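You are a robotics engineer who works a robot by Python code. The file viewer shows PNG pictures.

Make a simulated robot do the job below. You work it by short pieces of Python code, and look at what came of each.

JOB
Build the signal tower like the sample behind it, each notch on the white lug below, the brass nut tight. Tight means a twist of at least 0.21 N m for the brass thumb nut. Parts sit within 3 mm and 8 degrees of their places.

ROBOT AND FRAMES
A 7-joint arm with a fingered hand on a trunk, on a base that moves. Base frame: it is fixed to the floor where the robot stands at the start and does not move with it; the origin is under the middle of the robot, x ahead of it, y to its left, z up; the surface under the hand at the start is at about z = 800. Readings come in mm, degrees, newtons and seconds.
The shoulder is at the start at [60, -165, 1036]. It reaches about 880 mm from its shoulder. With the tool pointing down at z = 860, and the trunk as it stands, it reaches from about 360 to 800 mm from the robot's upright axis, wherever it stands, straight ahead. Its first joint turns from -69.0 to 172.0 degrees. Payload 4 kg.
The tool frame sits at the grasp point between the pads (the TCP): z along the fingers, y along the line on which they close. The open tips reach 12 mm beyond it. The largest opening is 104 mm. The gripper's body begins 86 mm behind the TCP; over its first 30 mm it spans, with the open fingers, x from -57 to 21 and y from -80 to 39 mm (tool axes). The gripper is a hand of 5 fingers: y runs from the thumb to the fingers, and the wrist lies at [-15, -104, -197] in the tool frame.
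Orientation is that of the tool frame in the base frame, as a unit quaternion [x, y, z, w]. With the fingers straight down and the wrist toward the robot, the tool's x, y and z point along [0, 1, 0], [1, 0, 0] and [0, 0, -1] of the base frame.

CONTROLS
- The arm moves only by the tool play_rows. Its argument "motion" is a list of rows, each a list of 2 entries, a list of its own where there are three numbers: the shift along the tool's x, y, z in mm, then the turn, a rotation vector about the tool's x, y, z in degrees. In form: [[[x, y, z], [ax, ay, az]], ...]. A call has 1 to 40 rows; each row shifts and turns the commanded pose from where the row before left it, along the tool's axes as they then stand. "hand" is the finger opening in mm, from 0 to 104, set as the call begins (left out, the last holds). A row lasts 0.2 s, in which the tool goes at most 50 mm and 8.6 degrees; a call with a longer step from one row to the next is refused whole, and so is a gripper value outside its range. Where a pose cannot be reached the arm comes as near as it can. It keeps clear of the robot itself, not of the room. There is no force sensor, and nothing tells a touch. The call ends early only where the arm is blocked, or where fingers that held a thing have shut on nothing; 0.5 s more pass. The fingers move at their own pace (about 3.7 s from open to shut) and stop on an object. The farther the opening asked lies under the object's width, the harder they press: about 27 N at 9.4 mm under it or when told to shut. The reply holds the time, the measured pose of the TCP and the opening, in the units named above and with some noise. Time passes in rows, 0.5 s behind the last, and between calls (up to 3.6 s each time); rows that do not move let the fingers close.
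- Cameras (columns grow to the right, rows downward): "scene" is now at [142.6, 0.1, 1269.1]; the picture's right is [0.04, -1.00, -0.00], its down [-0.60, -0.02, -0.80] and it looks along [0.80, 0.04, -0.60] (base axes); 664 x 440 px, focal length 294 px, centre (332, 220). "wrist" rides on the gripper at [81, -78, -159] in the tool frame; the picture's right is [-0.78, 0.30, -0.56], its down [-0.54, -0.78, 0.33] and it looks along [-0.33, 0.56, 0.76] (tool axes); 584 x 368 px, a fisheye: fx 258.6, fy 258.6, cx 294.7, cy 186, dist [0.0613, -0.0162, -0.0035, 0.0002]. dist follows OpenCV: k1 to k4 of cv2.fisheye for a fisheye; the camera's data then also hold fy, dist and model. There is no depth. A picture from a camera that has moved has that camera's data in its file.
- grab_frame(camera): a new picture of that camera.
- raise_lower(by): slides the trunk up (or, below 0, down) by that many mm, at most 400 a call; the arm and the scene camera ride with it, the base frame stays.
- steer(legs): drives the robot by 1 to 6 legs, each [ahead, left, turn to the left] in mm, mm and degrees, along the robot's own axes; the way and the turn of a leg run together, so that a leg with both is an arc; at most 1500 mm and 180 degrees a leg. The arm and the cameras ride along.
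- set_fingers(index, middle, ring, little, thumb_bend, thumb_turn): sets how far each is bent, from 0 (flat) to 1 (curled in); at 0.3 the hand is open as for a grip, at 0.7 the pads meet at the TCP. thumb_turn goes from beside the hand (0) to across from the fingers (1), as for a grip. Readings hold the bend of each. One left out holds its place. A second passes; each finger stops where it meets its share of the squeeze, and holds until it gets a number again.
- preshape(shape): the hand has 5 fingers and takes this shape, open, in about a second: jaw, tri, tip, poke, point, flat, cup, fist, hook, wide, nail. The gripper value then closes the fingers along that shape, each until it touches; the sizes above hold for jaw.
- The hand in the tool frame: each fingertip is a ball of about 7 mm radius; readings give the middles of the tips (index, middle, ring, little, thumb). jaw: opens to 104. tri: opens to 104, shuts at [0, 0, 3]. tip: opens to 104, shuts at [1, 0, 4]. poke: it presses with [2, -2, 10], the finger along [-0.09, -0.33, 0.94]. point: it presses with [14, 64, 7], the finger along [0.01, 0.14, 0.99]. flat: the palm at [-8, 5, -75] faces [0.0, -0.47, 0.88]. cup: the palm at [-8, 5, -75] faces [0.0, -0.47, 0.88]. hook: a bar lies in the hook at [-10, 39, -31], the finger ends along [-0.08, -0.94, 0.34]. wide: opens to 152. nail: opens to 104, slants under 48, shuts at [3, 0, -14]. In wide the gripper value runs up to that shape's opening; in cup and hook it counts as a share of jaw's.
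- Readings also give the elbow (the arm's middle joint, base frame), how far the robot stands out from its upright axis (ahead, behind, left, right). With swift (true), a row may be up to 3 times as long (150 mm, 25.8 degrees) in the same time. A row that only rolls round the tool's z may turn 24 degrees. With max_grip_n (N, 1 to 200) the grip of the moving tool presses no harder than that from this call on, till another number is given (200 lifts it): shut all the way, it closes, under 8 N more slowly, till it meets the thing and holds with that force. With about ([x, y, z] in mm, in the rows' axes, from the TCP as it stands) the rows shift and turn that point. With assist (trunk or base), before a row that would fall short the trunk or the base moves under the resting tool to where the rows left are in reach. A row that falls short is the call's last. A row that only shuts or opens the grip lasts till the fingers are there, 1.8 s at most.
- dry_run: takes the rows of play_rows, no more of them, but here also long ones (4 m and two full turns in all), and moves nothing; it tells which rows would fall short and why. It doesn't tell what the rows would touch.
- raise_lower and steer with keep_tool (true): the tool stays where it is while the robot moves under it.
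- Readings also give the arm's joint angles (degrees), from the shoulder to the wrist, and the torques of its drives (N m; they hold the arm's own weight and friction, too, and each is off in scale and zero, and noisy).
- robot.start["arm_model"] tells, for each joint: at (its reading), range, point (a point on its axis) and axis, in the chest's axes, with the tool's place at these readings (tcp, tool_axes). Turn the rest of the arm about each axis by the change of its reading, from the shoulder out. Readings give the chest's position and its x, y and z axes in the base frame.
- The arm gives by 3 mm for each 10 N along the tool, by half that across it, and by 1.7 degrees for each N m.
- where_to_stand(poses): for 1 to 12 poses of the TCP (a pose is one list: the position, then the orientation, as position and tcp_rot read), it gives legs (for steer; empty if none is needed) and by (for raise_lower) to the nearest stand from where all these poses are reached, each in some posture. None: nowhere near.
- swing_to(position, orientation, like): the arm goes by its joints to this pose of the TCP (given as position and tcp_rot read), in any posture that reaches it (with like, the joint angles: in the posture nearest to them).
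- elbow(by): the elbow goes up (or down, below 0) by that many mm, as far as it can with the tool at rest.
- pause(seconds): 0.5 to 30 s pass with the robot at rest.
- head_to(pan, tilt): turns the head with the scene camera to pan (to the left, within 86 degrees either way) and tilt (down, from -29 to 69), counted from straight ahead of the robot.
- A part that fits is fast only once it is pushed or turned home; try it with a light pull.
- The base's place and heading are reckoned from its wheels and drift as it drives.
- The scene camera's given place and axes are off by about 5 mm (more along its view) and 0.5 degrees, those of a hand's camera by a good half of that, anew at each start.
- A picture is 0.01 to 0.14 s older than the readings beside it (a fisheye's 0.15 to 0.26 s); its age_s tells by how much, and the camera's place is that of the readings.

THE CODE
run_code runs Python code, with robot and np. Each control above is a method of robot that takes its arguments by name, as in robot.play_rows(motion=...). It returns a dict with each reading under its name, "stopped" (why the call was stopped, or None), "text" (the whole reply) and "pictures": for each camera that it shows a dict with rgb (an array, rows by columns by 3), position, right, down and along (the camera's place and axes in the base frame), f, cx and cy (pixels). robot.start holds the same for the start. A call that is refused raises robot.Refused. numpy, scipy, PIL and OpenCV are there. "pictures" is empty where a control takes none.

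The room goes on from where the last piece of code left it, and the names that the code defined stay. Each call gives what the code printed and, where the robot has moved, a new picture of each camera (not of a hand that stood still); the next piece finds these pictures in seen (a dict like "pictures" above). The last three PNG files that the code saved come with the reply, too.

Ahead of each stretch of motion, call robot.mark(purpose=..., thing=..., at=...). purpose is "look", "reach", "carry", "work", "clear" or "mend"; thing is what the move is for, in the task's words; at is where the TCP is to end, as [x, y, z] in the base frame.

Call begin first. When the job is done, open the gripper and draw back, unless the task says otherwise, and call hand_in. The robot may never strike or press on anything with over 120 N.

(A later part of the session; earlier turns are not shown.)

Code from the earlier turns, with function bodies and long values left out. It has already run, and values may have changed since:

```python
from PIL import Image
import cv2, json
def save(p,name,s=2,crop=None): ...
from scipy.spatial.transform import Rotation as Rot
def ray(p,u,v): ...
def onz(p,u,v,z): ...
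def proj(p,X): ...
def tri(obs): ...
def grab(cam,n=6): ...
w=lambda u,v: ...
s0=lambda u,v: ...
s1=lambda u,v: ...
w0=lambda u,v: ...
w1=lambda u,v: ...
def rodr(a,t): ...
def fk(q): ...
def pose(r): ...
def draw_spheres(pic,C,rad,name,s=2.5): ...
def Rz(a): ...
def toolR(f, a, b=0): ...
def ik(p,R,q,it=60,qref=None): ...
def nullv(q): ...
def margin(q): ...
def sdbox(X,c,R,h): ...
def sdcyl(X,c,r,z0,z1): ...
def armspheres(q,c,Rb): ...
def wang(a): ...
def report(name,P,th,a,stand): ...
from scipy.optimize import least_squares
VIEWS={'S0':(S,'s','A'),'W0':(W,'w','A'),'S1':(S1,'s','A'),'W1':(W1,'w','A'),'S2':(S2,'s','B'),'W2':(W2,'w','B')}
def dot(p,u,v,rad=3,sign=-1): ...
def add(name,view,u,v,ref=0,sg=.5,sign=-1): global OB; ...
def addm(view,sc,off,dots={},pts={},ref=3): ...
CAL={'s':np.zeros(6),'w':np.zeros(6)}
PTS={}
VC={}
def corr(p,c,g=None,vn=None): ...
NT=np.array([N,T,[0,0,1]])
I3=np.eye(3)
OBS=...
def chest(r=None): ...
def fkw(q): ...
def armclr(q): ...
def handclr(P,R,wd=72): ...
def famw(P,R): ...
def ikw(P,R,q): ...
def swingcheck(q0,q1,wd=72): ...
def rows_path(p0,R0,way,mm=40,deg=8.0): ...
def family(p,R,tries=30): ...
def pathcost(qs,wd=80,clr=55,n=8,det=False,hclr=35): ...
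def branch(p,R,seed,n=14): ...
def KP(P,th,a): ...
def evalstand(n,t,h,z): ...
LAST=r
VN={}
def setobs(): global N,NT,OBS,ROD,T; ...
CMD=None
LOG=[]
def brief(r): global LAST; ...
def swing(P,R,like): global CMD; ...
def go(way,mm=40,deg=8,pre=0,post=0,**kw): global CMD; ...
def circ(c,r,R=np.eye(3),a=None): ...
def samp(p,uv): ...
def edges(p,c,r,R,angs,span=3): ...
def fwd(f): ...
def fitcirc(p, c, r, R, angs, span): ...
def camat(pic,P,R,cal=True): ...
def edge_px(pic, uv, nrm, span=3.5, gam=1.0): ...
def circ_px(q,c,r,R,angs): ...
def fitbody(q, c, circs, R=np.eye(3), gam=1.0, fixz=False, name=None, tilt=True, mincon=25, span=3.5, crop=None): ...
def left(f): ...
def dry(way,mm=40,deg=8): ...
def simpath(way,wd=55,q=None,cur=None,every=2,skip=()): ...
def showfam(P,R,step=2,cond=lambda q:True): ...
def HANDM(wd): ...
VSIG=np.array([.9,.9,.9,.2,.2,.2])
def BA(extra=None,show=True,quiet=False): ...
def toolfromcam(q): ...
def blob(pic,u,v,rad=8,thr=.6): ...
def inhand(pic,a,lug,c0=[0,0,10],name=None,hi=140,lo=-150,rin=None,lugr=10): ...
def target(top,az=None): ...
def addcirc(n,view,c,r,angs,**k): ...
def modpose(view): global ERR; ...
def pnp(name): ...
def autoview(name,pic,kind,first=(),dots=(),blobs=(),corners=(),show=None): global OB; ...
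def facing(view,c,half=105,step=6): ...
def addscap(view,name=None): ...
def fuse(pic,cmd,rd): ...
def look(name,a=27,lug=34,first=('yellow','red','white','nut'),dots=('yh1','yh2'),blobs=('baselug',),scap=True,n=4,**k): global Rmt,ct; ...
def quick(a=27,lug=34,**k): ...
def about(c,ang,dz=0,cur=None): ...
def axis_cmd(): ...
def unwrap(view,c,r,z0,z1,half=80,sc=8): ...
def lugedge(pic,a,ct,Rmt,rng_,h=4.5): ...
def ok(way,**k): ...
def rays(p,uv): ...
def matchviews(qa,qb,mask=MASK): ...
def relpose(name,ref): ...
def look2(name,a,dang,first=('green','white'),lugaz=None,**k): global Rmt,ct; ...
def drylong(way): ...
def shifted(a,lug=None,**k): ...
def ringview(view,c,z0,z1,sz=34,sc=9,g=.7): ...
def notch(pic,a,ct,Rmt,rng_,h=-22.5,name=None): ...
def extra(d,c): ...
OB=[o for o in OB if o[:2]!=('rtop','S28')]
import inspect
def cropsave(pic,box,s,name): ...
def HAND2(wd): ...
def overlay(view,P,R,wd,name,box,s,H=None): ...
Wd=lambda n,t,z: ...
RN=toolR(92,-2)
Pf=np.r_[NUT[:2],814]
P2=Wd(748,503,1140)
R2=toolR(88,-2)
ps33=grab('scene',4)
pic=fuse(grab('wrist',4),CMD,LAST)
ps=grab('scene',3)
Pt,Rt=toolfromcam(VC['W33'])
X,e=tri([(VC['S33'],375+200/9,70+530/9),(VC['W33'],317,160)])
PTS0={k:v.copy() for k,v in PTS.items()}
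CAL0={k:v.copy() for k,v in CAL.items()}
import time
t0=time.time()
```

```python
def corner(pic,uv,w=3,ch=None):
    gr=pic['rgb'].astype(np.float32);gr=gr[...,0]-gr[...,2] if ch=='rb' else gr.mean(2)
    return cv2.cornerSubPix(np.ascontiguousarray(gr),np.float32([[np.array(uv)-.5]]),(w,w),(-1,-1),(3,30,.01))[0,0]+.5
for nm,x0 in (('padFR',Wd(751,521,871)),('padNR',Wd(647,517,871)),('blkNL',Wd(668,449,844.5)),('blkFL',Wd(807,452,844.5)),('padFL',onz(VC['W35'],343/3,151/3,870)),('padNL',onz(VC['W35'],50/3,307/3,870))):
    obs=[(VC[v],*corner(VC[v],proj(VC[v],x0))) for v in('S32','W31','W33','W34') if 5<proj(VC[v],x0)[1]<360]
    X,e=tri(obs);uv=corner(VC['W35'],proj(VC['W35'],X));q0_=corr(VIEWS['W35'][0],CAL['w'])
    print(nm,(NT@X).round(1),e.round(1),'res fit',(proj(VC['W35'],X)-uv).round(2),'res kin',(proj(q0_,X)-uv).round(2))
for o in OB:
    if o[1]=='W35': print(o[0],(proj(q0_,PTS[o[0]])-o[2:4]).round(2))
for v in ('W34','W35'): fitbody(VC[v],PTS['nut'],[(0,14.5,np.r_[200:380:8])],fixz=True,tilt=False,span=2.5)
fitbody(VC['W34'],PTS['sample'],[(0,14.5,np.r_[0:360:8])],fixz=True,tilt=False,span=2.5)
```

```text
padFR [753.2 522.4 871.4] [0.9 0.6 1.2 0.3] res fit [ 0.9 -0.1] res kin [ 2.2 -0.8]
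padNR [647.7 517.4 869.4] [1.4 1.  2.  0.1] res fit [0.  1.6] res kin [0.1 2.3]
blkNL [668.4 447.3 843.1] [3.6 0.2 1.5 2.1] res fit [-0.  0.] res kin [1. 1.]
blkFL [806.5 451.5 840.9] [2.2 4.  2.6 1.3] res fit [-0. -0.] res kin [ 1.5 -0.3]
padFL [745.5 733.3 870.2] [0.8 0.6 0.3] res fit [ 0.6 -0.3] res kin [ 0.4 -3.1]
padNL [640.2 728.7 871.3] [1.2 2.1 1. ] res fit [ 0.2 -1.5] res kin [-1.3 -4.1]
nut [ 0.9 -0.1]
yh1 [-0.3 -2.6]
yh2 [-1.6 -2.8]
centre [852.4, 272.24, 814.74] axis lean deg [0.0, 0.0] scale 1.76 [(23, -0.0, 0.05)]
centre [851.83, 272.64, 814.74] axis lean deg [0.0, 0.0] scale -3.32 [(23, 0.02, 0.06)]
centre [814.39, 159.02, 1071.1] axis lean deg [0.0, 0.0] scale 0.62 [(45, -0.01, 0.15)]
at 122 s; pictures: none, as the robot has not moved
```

```python
NUT=PTS['nut'].copy()
go([(Wd(743.5,496,865),RN,20),(np.r_[NUT[:2]+[.6,0],832],RN,12)])
pic=fuse(grab('wrist',4),CMD,LAST);save(pic,'a.png',3)
autoview('W36',pic,'w',('nut',))
ps=grab('scene',3);cropsave(ps,(220,150,400,300),7,'b.png')
p31=VIEWS['W31'][0];p33=VIEWS['W33'][0]
Image.fromarray(np.hstack([np.array(Image.fromarray((255*(p['rgb']/255.)**.7).astype(np.uint8)).crop(b).resize((500,500),Image.BICUBIC)) for p,b in((p31,(288,-10,338,40)),(p33,(202,75,252,125)),(p31,(187,60,217,90)))])).save('c.png')
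```

```text
t 123.7 stopped None pos [852.6 271.8 832.3] err [-0.1 -0.8  0.3] rot err [-0.1, -0.13, 0.11] w 44.9
  q [ 25.   57.4 -74.4 101.1   1.1 -54.6  92.8] m 42 arm 23 sample tips [[8.9, 30.8, 4.0], [-8.3, 30.0, 4.2], [-0.3, -31.6, 3.5]] tq [10.55, 8.82, 4.75, 2.34, -0.67, 0.04, 0.14] chest [362.9, 384.3, 1386.5]
W36 {'nut': [0.1, 0.1]}
at 124 s; pictures: scene, wrist, a.png, b.png, c.png
```

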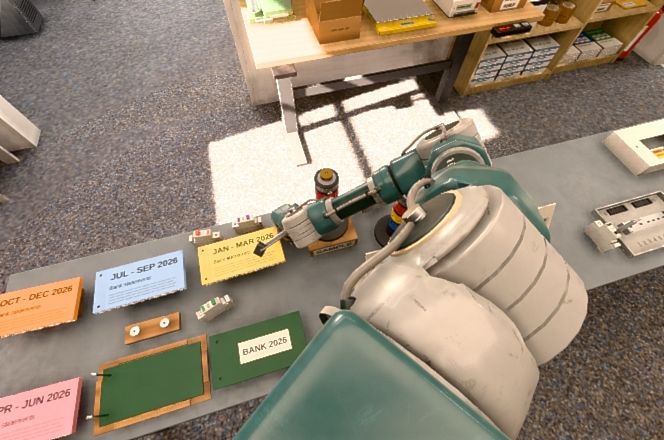

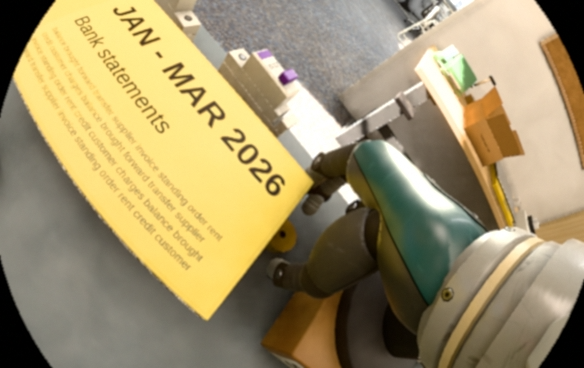

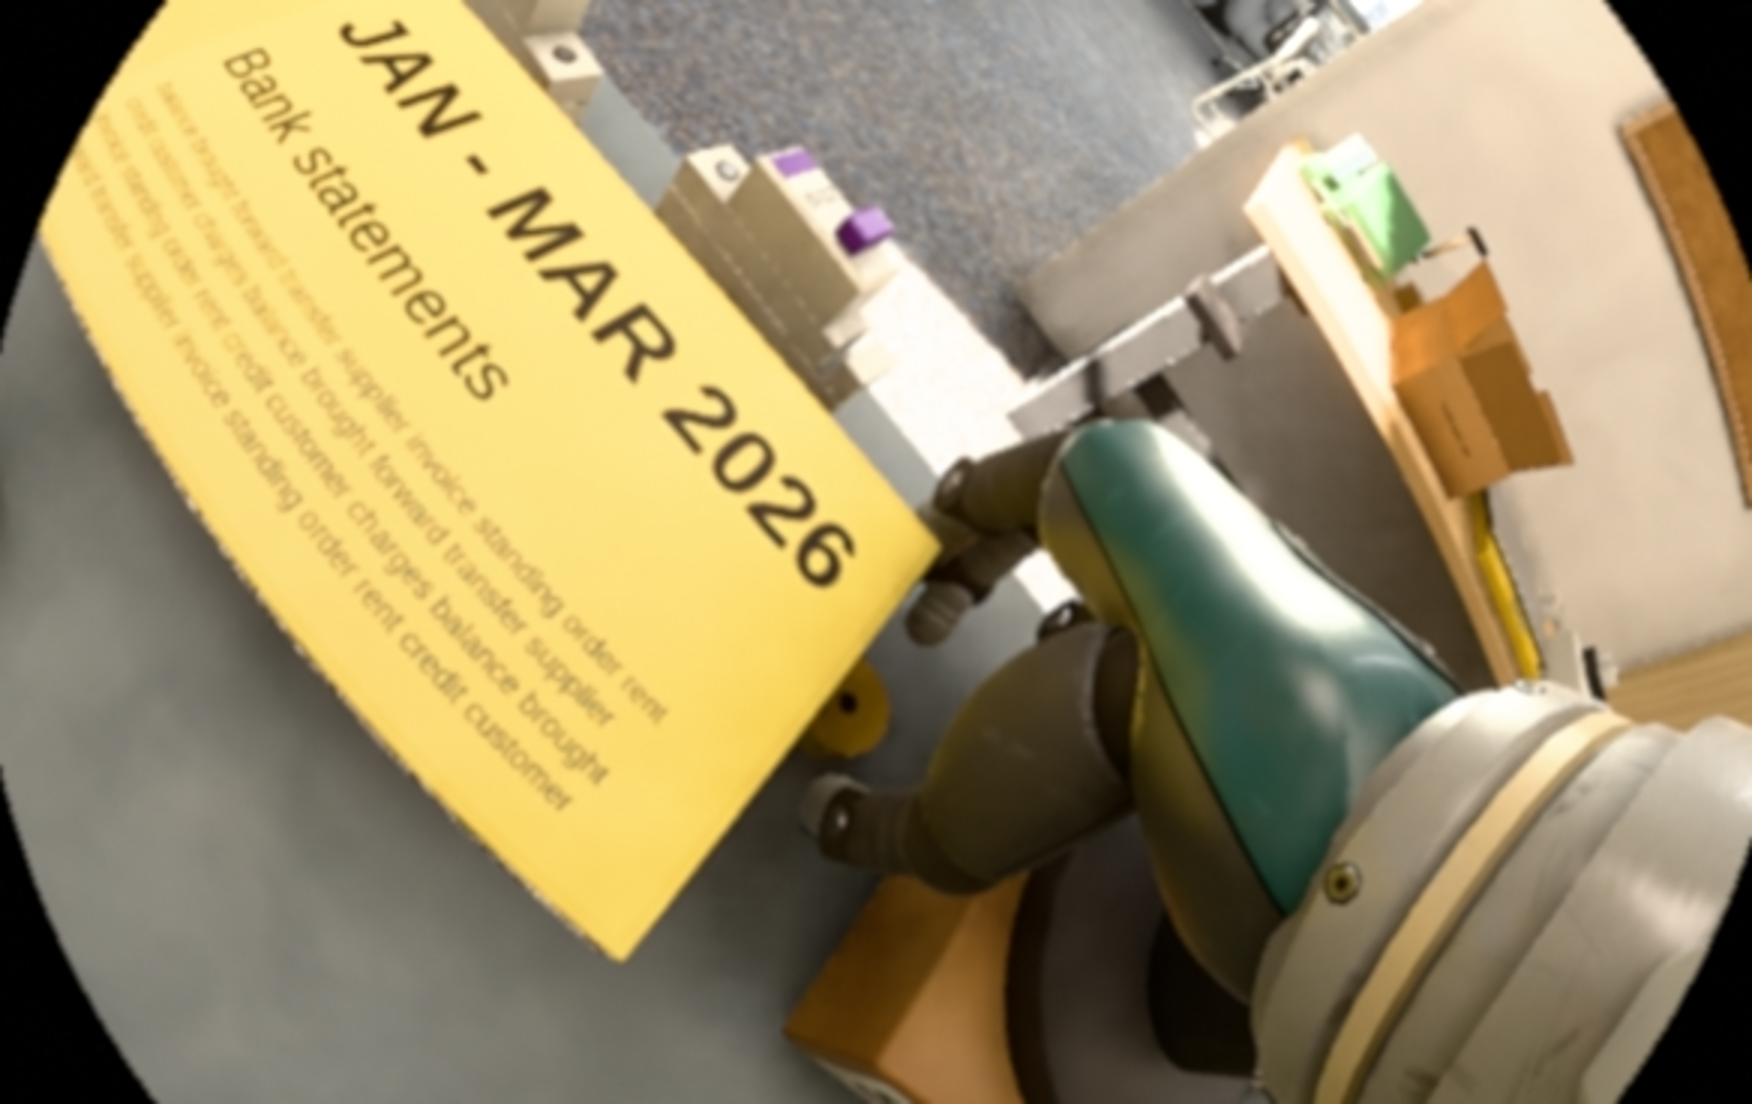

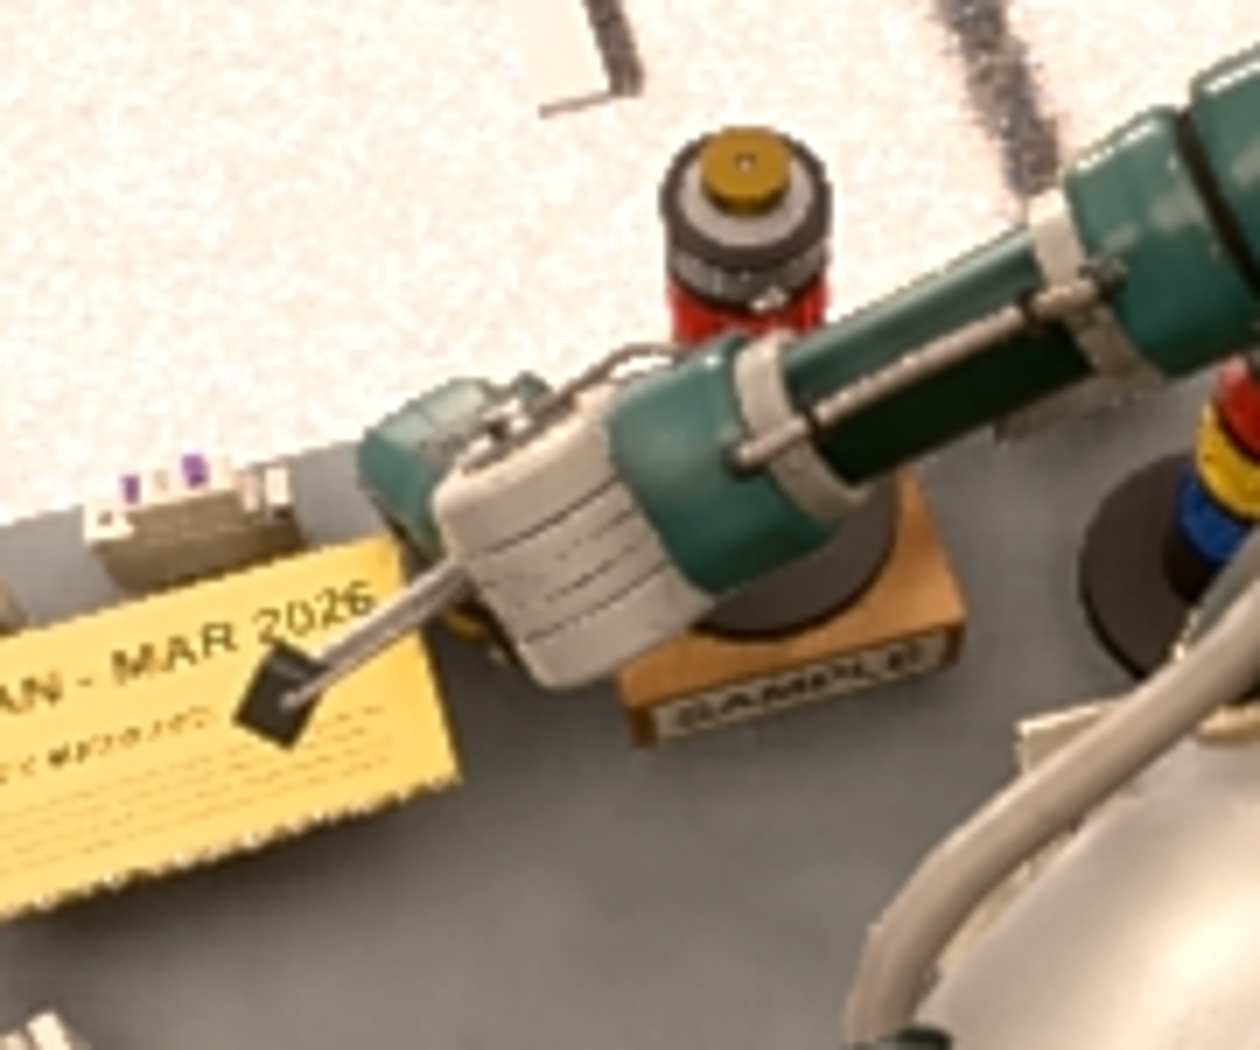

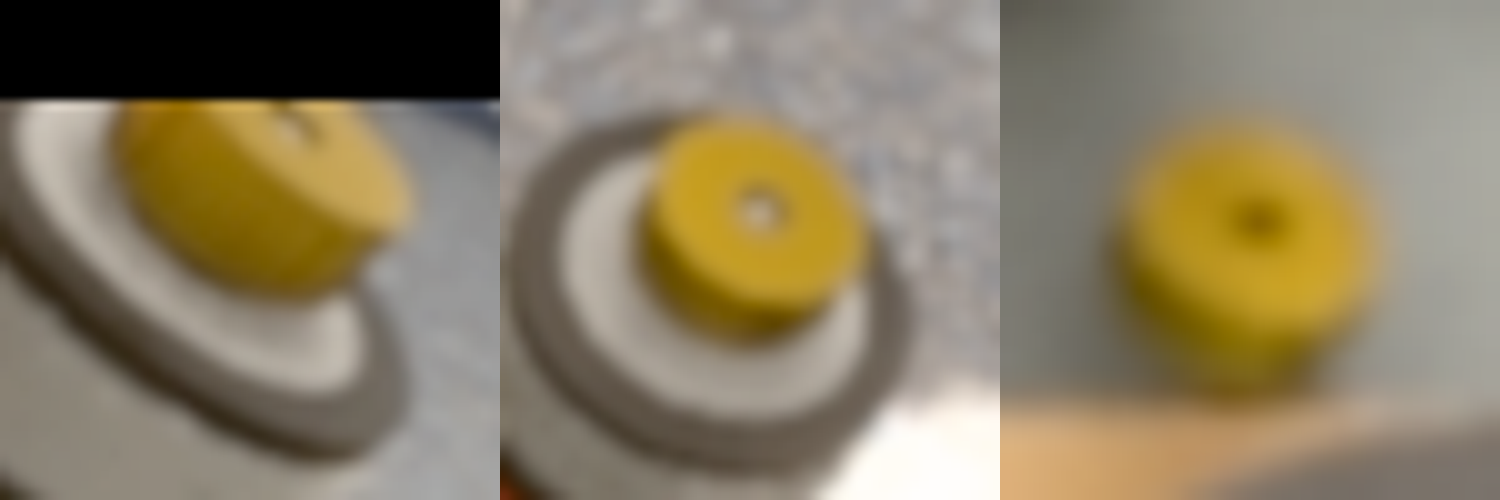

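```python
K={v:corr(VIEWS[v][0],CAL['w']) for v in('W34','W35','W36')}
u36=dot(VIEWS['W36'][0],848/3,703/3,4,-1);print(u36,[o[2:4] for o in OB if o[:2]==('nut','W36')])
U={v:[o[2:4] for o in OB if o[:2]==('nut',v)][0] for v in K};U['W36']=u36
print('kin tri',tri([(K[v],*U[v]) for v in K]),tri([(K[v],*U[v]) for v in('W35','W36')]))
for z in(815,813,811): print(z,[onz(K[v],*U[v],z).round(1).tolist() for v in K])
M=matchviews(K['W35'],K['W36']);Z=np.array([np.r_[tri([(K['W35'],*m[:2]),(K['W36'],*m[2:])])[0]] for m in M]);Zn=Z@NT.T
m=(Zn[:,0]>650)&(Zn[:,0]<750)&(Zn[:,1]>520)&(Zn[:,1]<730);print(len(M),m.sum(),np.percentile(Z[m,2],[20,50,80]) if m.sum() else None)
for nm,a,b in(('padFR',(753/3,633/3),(942/3,546/3)),('padNR',(513/3,906/3),(622/3,964/3)),('blkNL',(695/3,982/3),(845/3,1050/3))):
    X,e=tri([(K['W35'],*corner(K['W35'],a)),(K['W36'],*corner(K['W36'],b))]);print(nm,(NT@X).round(1),e.round(1))
X,e=tri([(K['W35'],661/3,976/3),(K['W36'],782/3,1034/3)]);print('block bottom',(NT@X).round(1),e)
def circov(view,box,s,L,g=.7):
    q=VC[view] if isinstance(view,str) else view
    im=np.array(Image.fromarray((255*(q['rgb']/255.)**g).astype(np.uint8)).crop(box).resize(((box[2]-box[0])*s,(box[3]-box[1])*s),Image.BICUBIC))
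    for c,r_,col in L: cv2.polylines(im,[((proj(q,circ(np.array(c,float),r_,I3))-box[:2])*s).astype(np.int32)],True,col,1)
    return im
sc=PTS['scap'];print(sc)
L=[(sc,20.8,(255,0,0)),(sc,14,(0,255,0)),(sc+[0,0,14],14,(255,0,255))]
Image.fromarray(np.hstack([circov('W31',(288,-10,338,40),10,L),circov('W33',(202,75,252,125),10,L),circov('W34',(295,296,345,346),10,L)])).save('c.png')
```

```text
(282.6666666666667, 234.33333333333334) [(np.float64(277.5), np.float64(233.5))]
kin tri (array([850. , 274.9, 822.1]), array([0.7, 1.3, 0.7])) (array([846.1, 278.9, 831.4]), array([0.2, 0.2]))
815 [[851.4, 272.9, 815.0], [851.3, 273.6, 815.0], [854.3, 271.0, 815.0]]
813 [[851.7, 272.5, 813.0], [852.0, 273.0, 813.0], [855.3, 270.0, 813.0]]
811 [[852.0, 272.1, 811.0], [852.6, 272.3, 811.0], [856.3, 269.1, 811.0]]
28 11 [883.  883.7 884. ]
padFR [745.3 525.  881.5] [0.1 0.1]
padNR [648.6 520.9 881.7] [0.4 0.4]
blkNL [668.9 457.8 844.1] [0.7 0.7]
block bottom [666.9 457.5 817.5] [0.3 0.3]
[ 814.9  160.8 1055.5]
at 124 s; pictures: c.png
```

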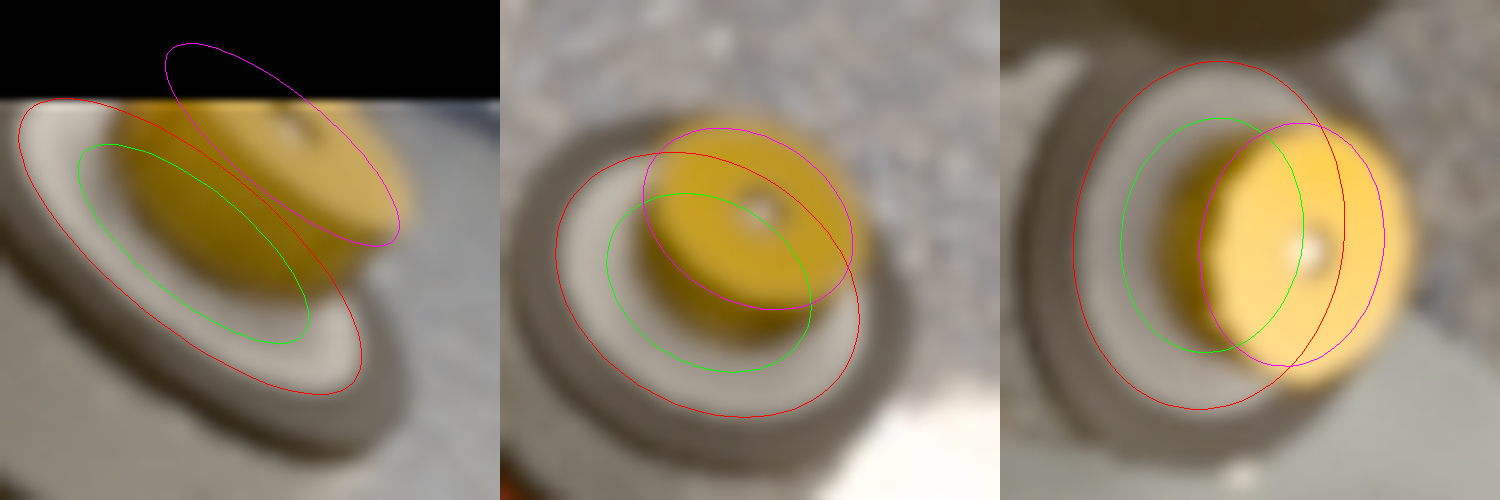

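```python
PT={'padFR':Wd(752.7,522.2,870),'padNR':Wd(647.7,517.6,870),'nut':NUT,'yh1':PTS['yh1'],'yh2':PTS['yh2'],'padFL':Wd(745.3,732.5,870),'padNL':Wd(640.3,728,870)}
ob={'W35':{'padFR':corner(K['W35'],(251,211)),'padNR':corner(K['W35'],(171,302)),'nut':U['W35'],'padFL':corner(K['W35'],(343/3,151/3)),'padNL':corner(K['W35'],(50/3,307/3))},
    'W36':{'padFR':corner(K['W36'],(314,182)),'padNR':corner(K['W36'],(622/3,964/3)),'nut':u36}}
for v in ob:
    X=np.array([PT[k] for k in ob[v]]);uv=np.array(list(ob[v].values()));p=VIEWS[v][0]
    f=lambda x:np.r_[((proj(corr(p,CAL['w'],None,x),X)-uv)/.5).ravel(),x/[20,20,20,.3,.3,.3]]
    o=least_squares(f,np.zeros(6));print(v,o.x.round(2),(o.fun[:-6]*.5).round(1))
    print('  ',{k:(np.round(p[k],3).tolist() if k!='model' else p[k]) for k in p if k!='rgb'})
g=robot.grab_frame(camera='wrist');print({k:v for k,v in g['pictures']['wrist'].items() if k!='rgb'});print(g['text'][:300])
ps2=grab('scene',5);a=VIEWS['S33'][0]['rgb'].astype(np.float32).mean(2);b=ps2['rgb'].astype(np.float32).mean(2)
for nm,(u,v) in dict(padFL=(198,249),padNL=(201,283),text=(238,247),bluepad=(150,268),pbrk=(246,222),label=(265,346),sample=(326,174),gbrk=(214,306)).items():
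    p1,st,_=cv2.calcOpticalFlowPyrLK(a.astype(np.uint8),(b*a[200:400,:200].mean()/b[200:400,:200].mean()).clip(0,255).astype(np.uint8),np.float32([[[u,v]]]),None,winSize=(13,13),maxLevel=0);print(nm,(p1[0,0]-[u,v]).round(2).tolist())
```

```text
W35 [-1.1 -0.2  3.6  0.1 -0.1 -0.2] [-0.2 -0.1 -0.1  0.7 -0.1 -0.6  0.   0.1  0.4 -0.2]
   {'position': [769.868, 353.752, 1070.455], 'right': [0.324, -0.744, 0.584], 'down': [-0.756, -0.575, -0.313], 'along': [0.569, -0.34, -0.749], 'f': 258.6, 'cx': 294.7, 'cy': 186.0, 'fy': 258.6, 'dist': [0.061, -0.016, -0.004, 0.0], 'model': 'fisheye', 'age_s': 0.257}
W36 [-2.6  0.4 -1.6  0.1 -0.1  0.1] [-0.   0.3 -0.   0.1  0.  -0.5]
   {'position': [771.116, 355.807, 988.054], 'right': [0.323, -0.744, 0.585], 'down': [-0.756, -0.575, -0.314], 'along': [0.57, -0.34, -0.748], 'f': 258.6, 'cx': 294.7, 'cy': 186.0, 'fy': 258.6, 'dist': [0.061, -0.016, -0.004, 0.0], 'model': 'fisheye', 'age_s': 0.24}
{'position': array([771.2, 354.8, 987.4]), 'right': array([ 0.3, -0.7,  0.6]), 'down': array([-0.8, -0.6, -0.3]), 'along': array([ 0.6, -0.3, -0.7]), 'f': 258.6, 'cx': 294.7, 'cy': 186.0, 'fy': 258.6, 'dist': array([ 0.1, -0. , -0. ,  0. ]), 'model': 'fisheye', 'age_s': 0.24}
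taken
padFL [0.58, 0.13]
padNL [0.55, -0.01]
text [0.53, 0.18]
bluepad [0.4, 0.2]
pbrk [0.46, 0.09]
label [0.61, 0.23]
sample [0.75, 0.33]
gbrk [0.49, 0.08]
at 124 s; pictures: none, as the robot has not moved
```

```python
pic=fuse(grab('wrist',6),CMD,LAST);VIEWS['W37']=(pic,'w','C');K['W37']=corr(pic,CAL['w'])
def darkdot(pic,uv,r=3):
    g=cv2.GaussianBlur(pic['rgb'][...,0].astype(np.float32),(0,0),.7);j,i=int(uv[0]),int(uv[1]);z=g[i-r:i+r+1,j-r:j+r+1];ii,jj=np.unravel_index(z.argmin(),z.shape);i+=ii-r;j+=jj-r
    z=g[i-r:i+r+1,j-r:j+r+1];w=np.clip((np.percentile(z,75)+z.min())/2+.25*(np.percentile(z,75)-z.min())-z,0,None);Y,X=np.mgrid[-r:r+1,-r:r+1]
    return np.array([j+.5+(w*X).sum()/w.sum(),i+.5+(w*Y).sum()/w.sum()])
ob['W37']={'padFR':corner(pic,(314,182)),'padNR':corner(pic,(622/3,964/3)),'nut':darkdot(pic,u36)};ob['W36']['nut']=darkdot(VIEWS['W36'][0],u36)
print({v:{k:np.round(x,2).tolist() for k,x in ob[v].items()} for v in('W36','W37')})
OB=[o for o in OB if o[1]!='W36']
for v in ('W36','W37'):
    X=np.array([PT[k] for k in ob[v]]);uv=np.array(list(ob[v].values()));p=VIEWS[v][0]
    f=lambda x:np.r_[((proj(corr(p,CAL['w'],None,x),X)-uv)/np.array([[1.5],[1.5],[.5]])).ravel(),x/[3,3,3,.2,.2,.2]]
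    o=least_squares(f,np.zeros(6));print(v,o.x.round(2),(o.fun[:-6]).round(1));VC[v]=corr(p,CAL['w'],None,o.x);VN[v]=o.x
    Pt,Rt=toolfromcam(VC[v]);print('true',Pt,'cmd',CMD[0],'nut in tool',Rt.T@(NUT-Pt))
o,d=ray(VC['W37'],*ob['W37']['nut']);o=Rt.T@(o-Pt);d=Rt.T@d
print([(o+d*(z-o[2])/d[2]).round(1).tolist() for z in(12,14,16,18)])
im=circov('W37',(240,160,350,300),8,[(NUT,14.5,(0,255,0))])
for tp in np.array(LAST['fingertips'])[[0,1,4]]:
    x=Pt+Rt@tp;cv2.circle(im,tuple(((proj(VC['W37'],x)-[240,160])*8).astype(int).tolist()),int(7*8*260/np.linalg.norm(x-VC['W37']['position'])),(255,0,255),1)
Image.fromarray(im).save('a.png')
```

```text
{'W36': {'padFR': [313.67999267578125, 182.9199981689453], 'padNR': [207.77999877929688, 320.2699890136719], 'nut': [282.55, 234.3]}, 'W37': {'padFR': [313.6700134277344, 182.88999938964844], 'padNR': [207.77000427246094, 320.25], 'nut': [282.54, 234.3]}}
W36 [-2.   0.9 -0.9  0.   0.   0. ] [-0.2  0.6  0.1  0.5 -0.1 -0.4]
true [850.7 273.1 831. ] cmd [852.7 272.6 832. ] nut in tool [ 0.1  1.4 16.3]
W37 [-2.   0.9 -0.9  0.   0.   0. ] [-0.2  0.6  0.1  0.5 -0.1 -0.5]
true [850.6 273.  831. ] cmd [852.7 272.6 832. ] nut in tool [ 0.1  1.4 16.3]
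[[2.0, -0.7, 12.0], [1.0, 0.2, 14.0], [0.1, 1.1, 16.0], [-0.8, 2.0, 18.0]]
at 124 s; pictures: a.png
```

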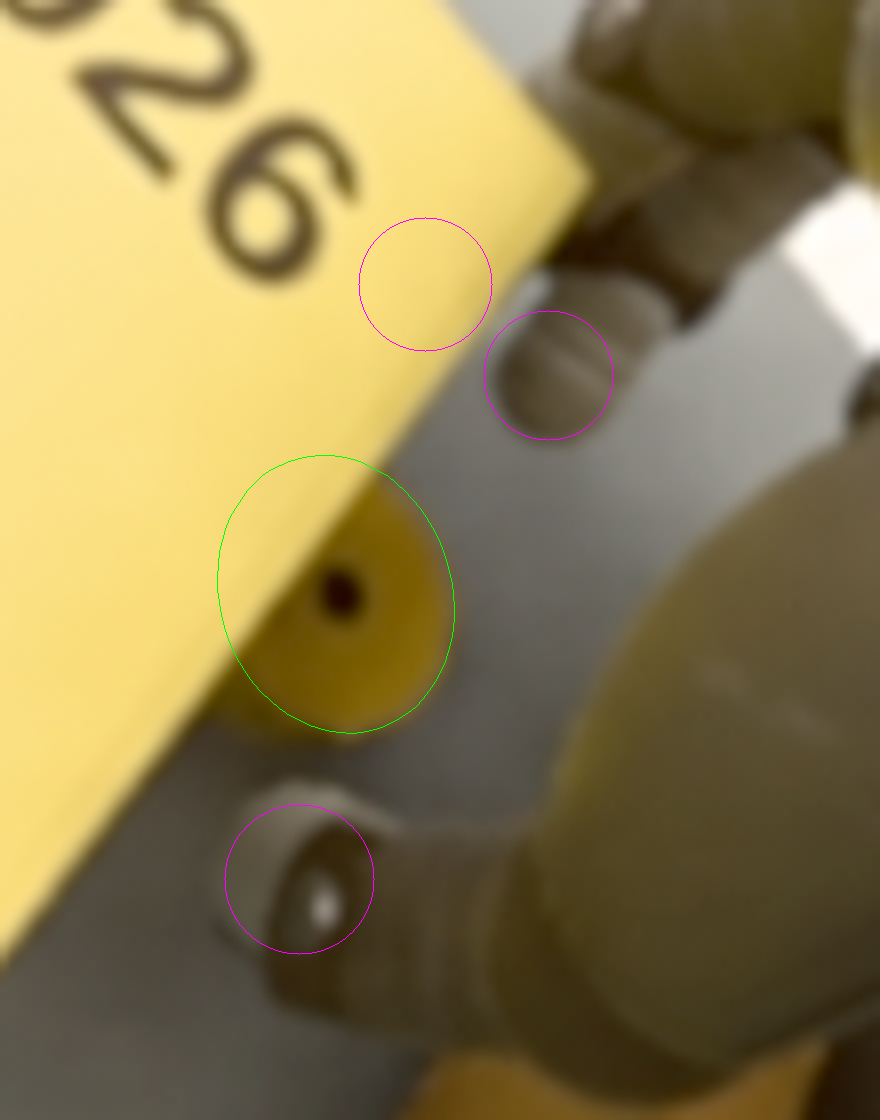

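```python
go([(CMD[0]+[0,0,-17],RN,9)])
go([],pre=1,hand=0,max_grip_n=20)
pic=fuse(grab('wrist',4),CMD,LAST);Image.fromarray((255*(pic['rgb']/255.)**.6).astype(np.uint8)).crop((240,150,370,300)).resize((1040,1200),Image.BICUBIC).save('a.png')
```

```text
t 124.5 stopped None pos [854.5 273.1 815.6] err [1.8 0.5 0.6] rot err [-0.1, -0.13, 0.11] w 44.9
Traceback (most recent call last):
  File "code24", line 6, in brief
    print('  q',q,'m %d'%margin(q),'arm %d %s'%armclr(q),'tips',[r['fingertips'][i] for i in(0,1,4)],'tq',r['joint torques'],'chest',r['chest position'])
                                               ~~~~~~^^^
  File "code14", line 19, in armclr
    X,rr=armspheres(q,*chest());return min(((f(X)-rr).min(),k) for k,f in OBS.items())
         ~~~~~~~~~~^^^^^^^^^^^^
  File "code9", line 39, in armspheres
    pts=fk(q)[2]@Rb.T+c
        ~~^^^
  File "code6", line 9, in fk
    pts.append(R@PT[i]+t);axs.append(R@AX[i])
                 ~~^^^
KeyError: 0
at 124 s; pictures: scene, wrist
```

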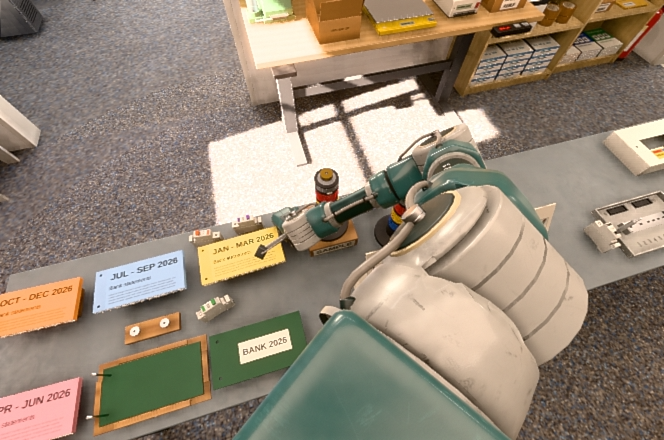

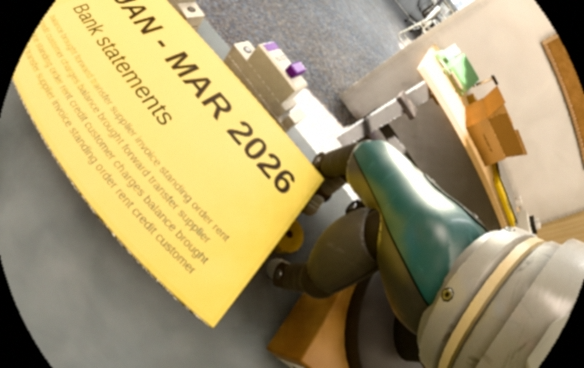

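```python
PADPT=PT;PT=np.array(robot.start['arm_model']['point'],float)
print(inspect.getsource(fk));print(fkw(np.array(LAST['joint angles']))[0],LAST['position'],CMD[0],LAST['joint torques'],LAST['fingertips'])
import dis,types
used=set()
def scan(co):
    for i in dis.get_instructions(co):
        if i.opname=='LOAD_GLOBAL': used.add(i.argval)
    for c_ in co.co_consts:
        if isinstance(c_,types.CodeType): scan(c_)
for k_,v_ in list(globals().items()):
    if isinstance(v_,types.FunctionType) and v_.__code__.co_filename.startswith('code') and k_!='f': scan(v_.__code__)
for v_ in OBS.values(): scan(v_.__code__)
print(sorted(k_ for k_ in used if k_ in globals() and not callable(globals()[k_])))
pic=fuse(grab('wrist',4),CMD,LAST)
uv=np.array([corner(pic,(324,176)),corner(pic,(214,328)),darkdot(pic,(291,234),2)]);X=np.array([PADPT[k] for k in('padFR','padNR','nut')])
o=least_squares(lambda x:np.r_[((proj(corr(pic,CAL['w'],None,x),X)-uv)/np.array([[1.5],[1.5],[.7]])).ravel(),x/[3,3,3,.2,.2,.2]],np.zeros(6))
qq=corr(pic,CAL['w'],None,o.x);Pt,Rt=toolfromcam(qq);print(uv,'true',Pt,'nut in tool',Rt.T@(NUT-Pt))
Image.fromarray(circov(qq,(240,160,350,300),8,[(NUT,14.5,(0,255,0))],.6)).save('a.png')
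```

```text
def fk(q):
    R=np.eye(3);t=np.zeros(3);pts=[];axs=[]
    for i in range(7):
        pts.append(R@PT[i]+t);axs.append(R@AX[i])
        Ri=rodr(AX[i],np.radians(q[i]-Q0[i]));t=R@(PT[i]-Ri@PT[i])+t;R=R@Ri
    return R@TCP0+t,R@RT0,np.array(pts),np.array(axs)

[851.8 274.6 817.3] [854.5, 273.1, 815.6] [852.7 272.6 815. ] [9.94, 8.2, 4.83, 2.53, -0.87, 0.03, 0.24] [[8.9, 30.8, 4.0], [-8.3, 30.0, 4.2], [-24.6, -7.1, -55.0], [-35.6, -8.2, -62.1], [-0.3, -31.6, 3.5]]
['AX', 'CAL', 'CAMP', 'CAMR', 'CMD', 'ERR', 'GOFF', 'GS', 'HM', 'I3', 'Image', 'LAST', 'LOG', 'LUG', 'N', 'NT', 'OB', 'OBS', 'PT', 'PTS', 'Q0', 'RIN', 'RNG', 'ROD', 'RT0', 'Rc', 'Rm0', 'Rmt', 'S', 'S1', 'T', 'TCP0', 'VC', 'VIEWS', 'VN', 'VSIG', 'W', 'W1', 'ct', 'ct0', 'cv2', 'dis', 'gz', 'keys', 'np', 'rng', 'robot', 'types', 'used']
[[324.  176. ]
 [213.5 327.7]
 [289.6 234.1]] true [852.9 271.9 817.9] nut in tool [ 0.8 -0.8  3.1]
at 124 s; pictures: a.png
```

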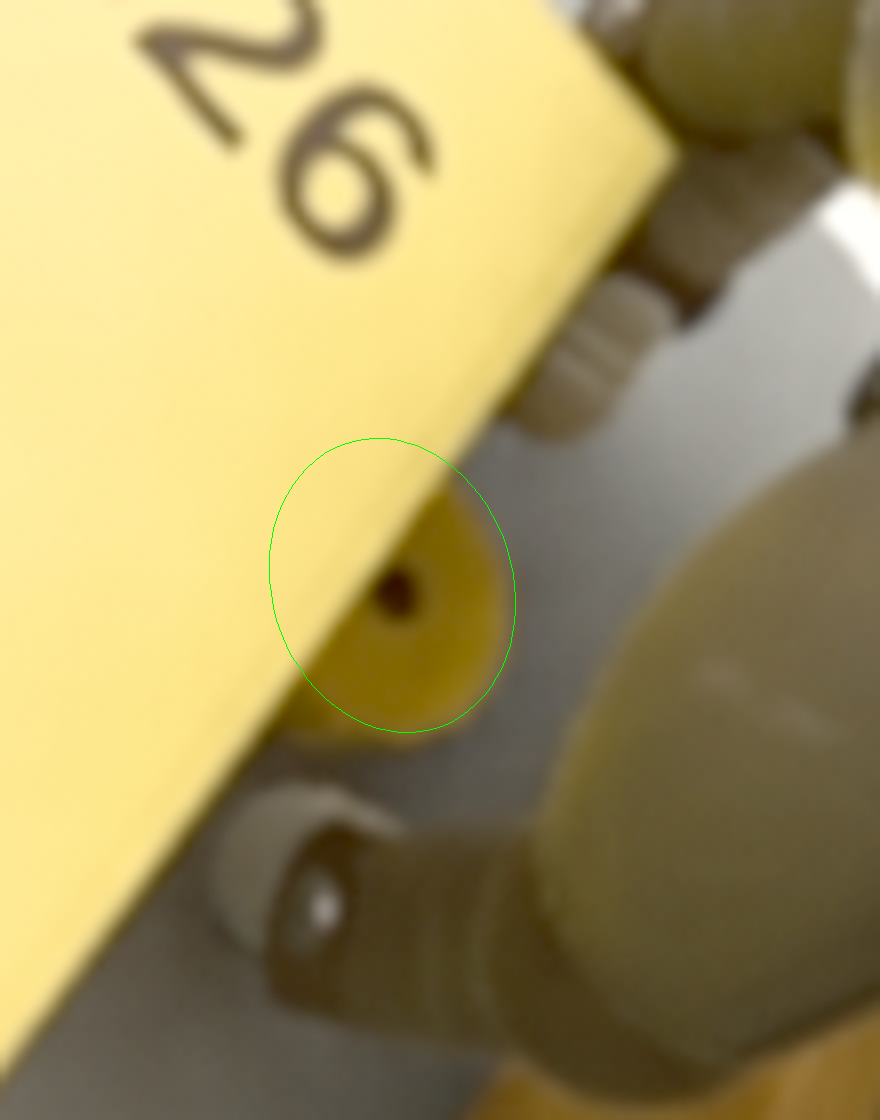

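```python
uv=np.array([corner(pic,(324.5,179.6)),corner(pic,(214,328)),darkdot(pic,(291,234),2)])
o=least_squares(lambda x:np.r_[((proj(corr(pic,CAL['w'],None,x),X)-uv)/np.array([[1.5],[1.5],[.7]])).ravel(),x/[3,3,3,.2,.2,.2]],np.zeros(6))
qq=corr(pic,CAL['w'],None,o.x);Pt,Rt=toolfromcam(qq);print(uv,o.fun[:6],'true',Pt,'nut in tool',Rt.T@(NUT-Pt))
for c_,r_ in LOG[-4:]:
    cp=np.array(r_['chest position']);Rb=np.array(r_['chest axes']).T;print(c_[0],r_['position'],cp+Rb@fk(np.array(r_['joint angles']))[0])
for k_,v_ in list(globals().items()):
    if isinstance(v_,types.FunctionType) and v_.__code__.co_filename.startswith('code'):
        used=set();scan(v_.__code__)
        if used&{'S','W'}: print(k_,used&{'S','W'})
```

```text
[[324.2 179.1]
 [213.5 327.7]
 [289.6 234.1]] [ 0.1  0.4  0.   0.8  0.  -0.8] true [852.8 272.6 818.8] nut in tool [ 0.2 -0.7  4.1]
[ 858.2  275.6 1140. ] [858.4, 275.3, 1139.7] [ 855.4  276.7 1142.6]
[851.5 270.2 915. ] [851.2, 269.8, 913.7] [849.7 272.4 916.4]
[852.7 272.6 832. ] [852.6, 271.8, 832.3] [850.6 273.7 833.7]
[852.7 272.6 815. ] [854.5, 273.1, 815.6] [851.7 274.5 817.3]
s0 {'S'}
w0 {'W'}
at 124 s; pictures: none, as the robot has not moved
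```

```python
brief(robot.pause(seconds=0.5))
pic=fuse(grab('wrist',4),CMD,LAST)
def padpose(pic):
    q_=corr(pic,CAL['w']);X=np.array([PADPT[k] for k in('padFR','padNR','nut')]);u0=proj(q_,X)
    uv=np.array([corner(pic,corner(pic,u0[0],7)),corner(pic,corner(pic,u0[1],7)),darkdot(pic,u0[2],3)])
    o=least_squares(lambda x:np.r_[((proj(corr(pic,CAL['w'],None,x),X)-uv)/np.array([[1.5],[1.5],[.7]])).ravel(),x/[3,3,3,.2,.2,.2]],np.zeros(6))
    qq=corr(pic,CAL['w'],None,o.x);Pt,Rt=toolfromcam(qq);print(uv.round(1).tolist(),o.fun[:6],'true',Pt,'nut in tool',Rt.T@(NUT-Pt));return qq
qq=padpose(pic);Image.fromarray(circov(qq,(240,160,350,300),8,[(NUT,14.5,(0,255,0))],.6)).save('a.png')
```

```text
t 125.0 stopped None pos [854.3 273.2 815.8] err [1.6 0.6 0.8] rot err [-0.02, -0.05, -0.05] w 44.9
  q [ 24.2  55.5 -74.4  97.8  -0.3 -53.   93.4] m 46 arm 23 sample tips [[8.9, 30.8, 4.0], [-8.3, 30.0, 4.2], [-0.3, -31.6, 3.5]] tq [10.0, 8.75, 4.66, 2.94, -0.71, -0.1, 0.2] chest [363.0, 384.4, 1386.5]
[[329.8, 176.8], [217.8, 330.8], [293.8, 234.1]] [-0.1  1.1  0.4  0.7 -0.4 -1.2] true [852.9 273.5 814.6] nut in tool [-0.9 -0.8 -0.1]
at 125 s; pictures: scene, wrist, a.png
```

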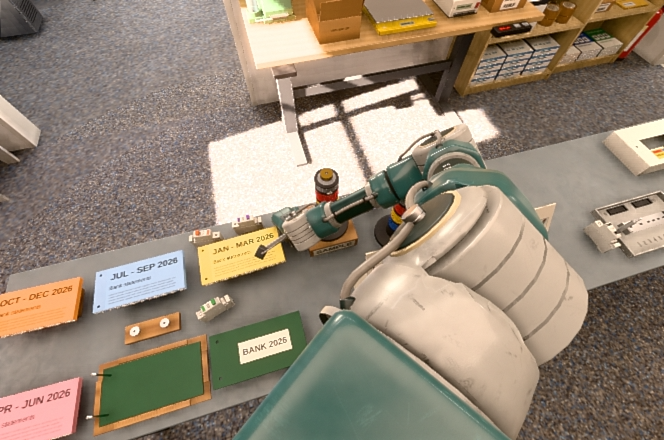

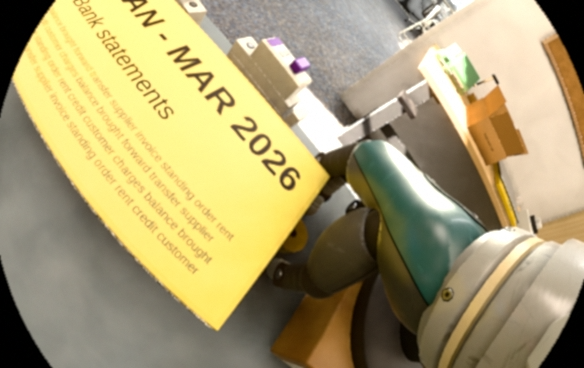

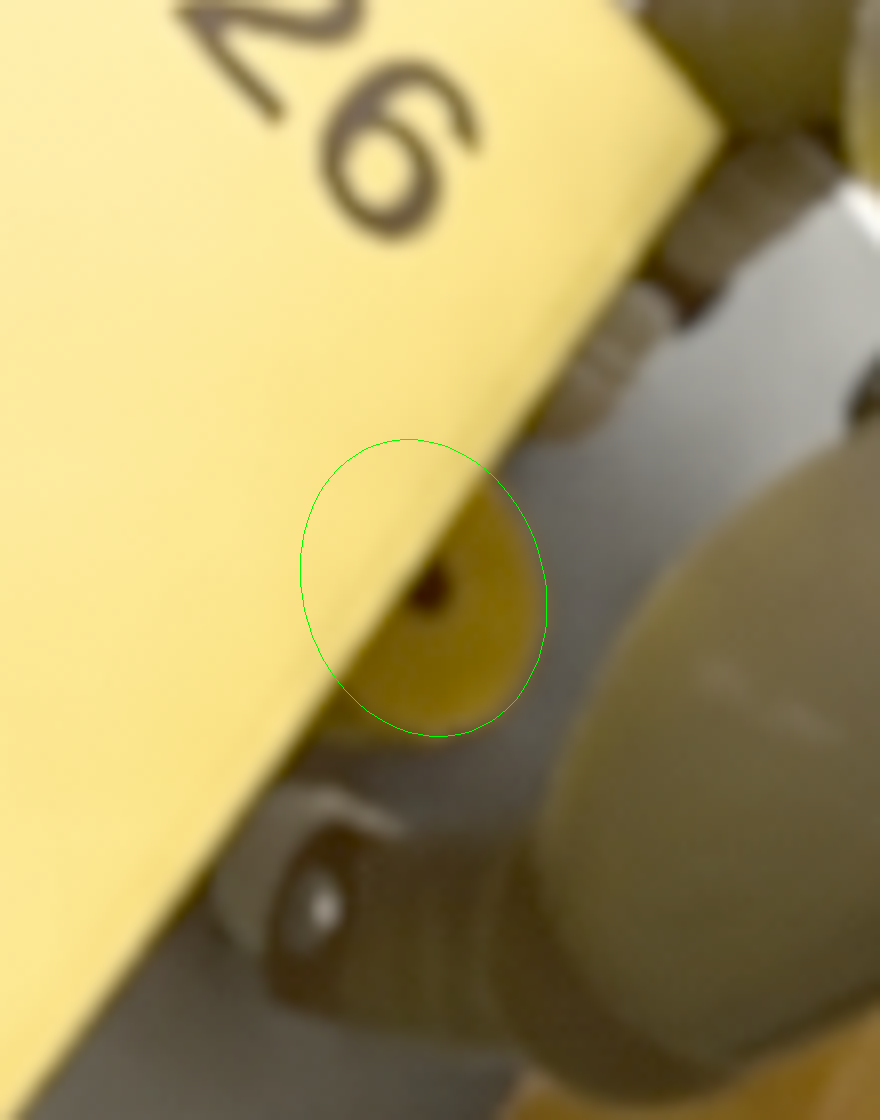

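```python
OB=[o for o in OB if o[1] not in('W35','W36','W37')]
PTS.update(PTS0);CAL.update(CAL0)
go([],pre=1,hand=0,max_grip_n=20)
pic=fuse(grab('wrist',4),CMD,LAST);Image.fromarray((255*(pic['rgb']/255.)**.6).astype(np.uint8)).crop((240,150,370,300)).resize((1040,1200),Image.BICUBIC).save('a.png')
way=[(CMD[0]+[0,0,12],RN,8),(Wd(744,493,850),RN,15),(Wd(744,493,895),RN,25),(Wd(744,500,985),toolR(90,-2)),(P2,R2)]
def HANDN(wd):
    C,r_=HAND2(wd);return np.vstack([C,[[0,0,4]]]),np.r_[r_,15.5]
HAND=HANDN
q2=simpath(way,30,every=3);ok(way)
```

```text
t 126.9 stopped None pos [854.3 273.1 815.6] err [1.6 0.5 0.6] rot err [-0.18, -0.21, -0.05] w 18.9
  q [ 24.2  55.5 -74.4  97.8  -0.4 -53.   93.4] m 46 arm 24 sample tips [[8.8, 15.9, 4.8], [-9.6, 15.9, 2.4], [1.2, -18.4, 3.0]] tq [10.4, 8.22, 4.4, 2.62, -0.83, -0.04, 0.2] chest [363.0, 384.4, 1386.5]
[743. 499. 821.] [ 24.  56. -74.  98.   0. -53.  93.] m 45 block 5 arm 22 sample
[743. 499. 827.] [ 25.  57. -74. 100.   1. -53.  93.] m 44 ypad 8 arm 21 sample
[744. 496. 838.] [ 25.  58. -74. 102.   2. -54.  92.] m 42 ypad 6 arm 21 sample
[744. 493. 850.] [ 25.  60. -74. 104.   3. -55.  92.] m 40 ypad 7 arm 22 sample
[744. 493. 872.] [ 27.  62. -73. 108.   5. -57.  91.] m 36 ypad 7 arm 25 sample
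[744. 493. 895.] [ 28.  64. -73. 112.   8. -59.  89.] m 32 ypad 16 arm 32 sample
[744. 497. 940.] [ 31.  68. -71. 118.  13. -64.  87.] m 25 sample 30 arm 59 sample
[744. 500. 985.] [ 34.  70. -69. 124.  18. -69.  85.] m 20 sample 37 arm 93 sample
[ 746.  502. 1062.] [ 41.  74. -64. 131.  30. -77.  81.] m 12 sample 52 arm 158 sample
[ 748.  503. 1140.] [ 50.  76. -57. 135.  43. -85.  77.] m 8 sample 97 arm 220 card
13 every row is in reach
at 127 s; pictures: scene, wrist, a.png
```

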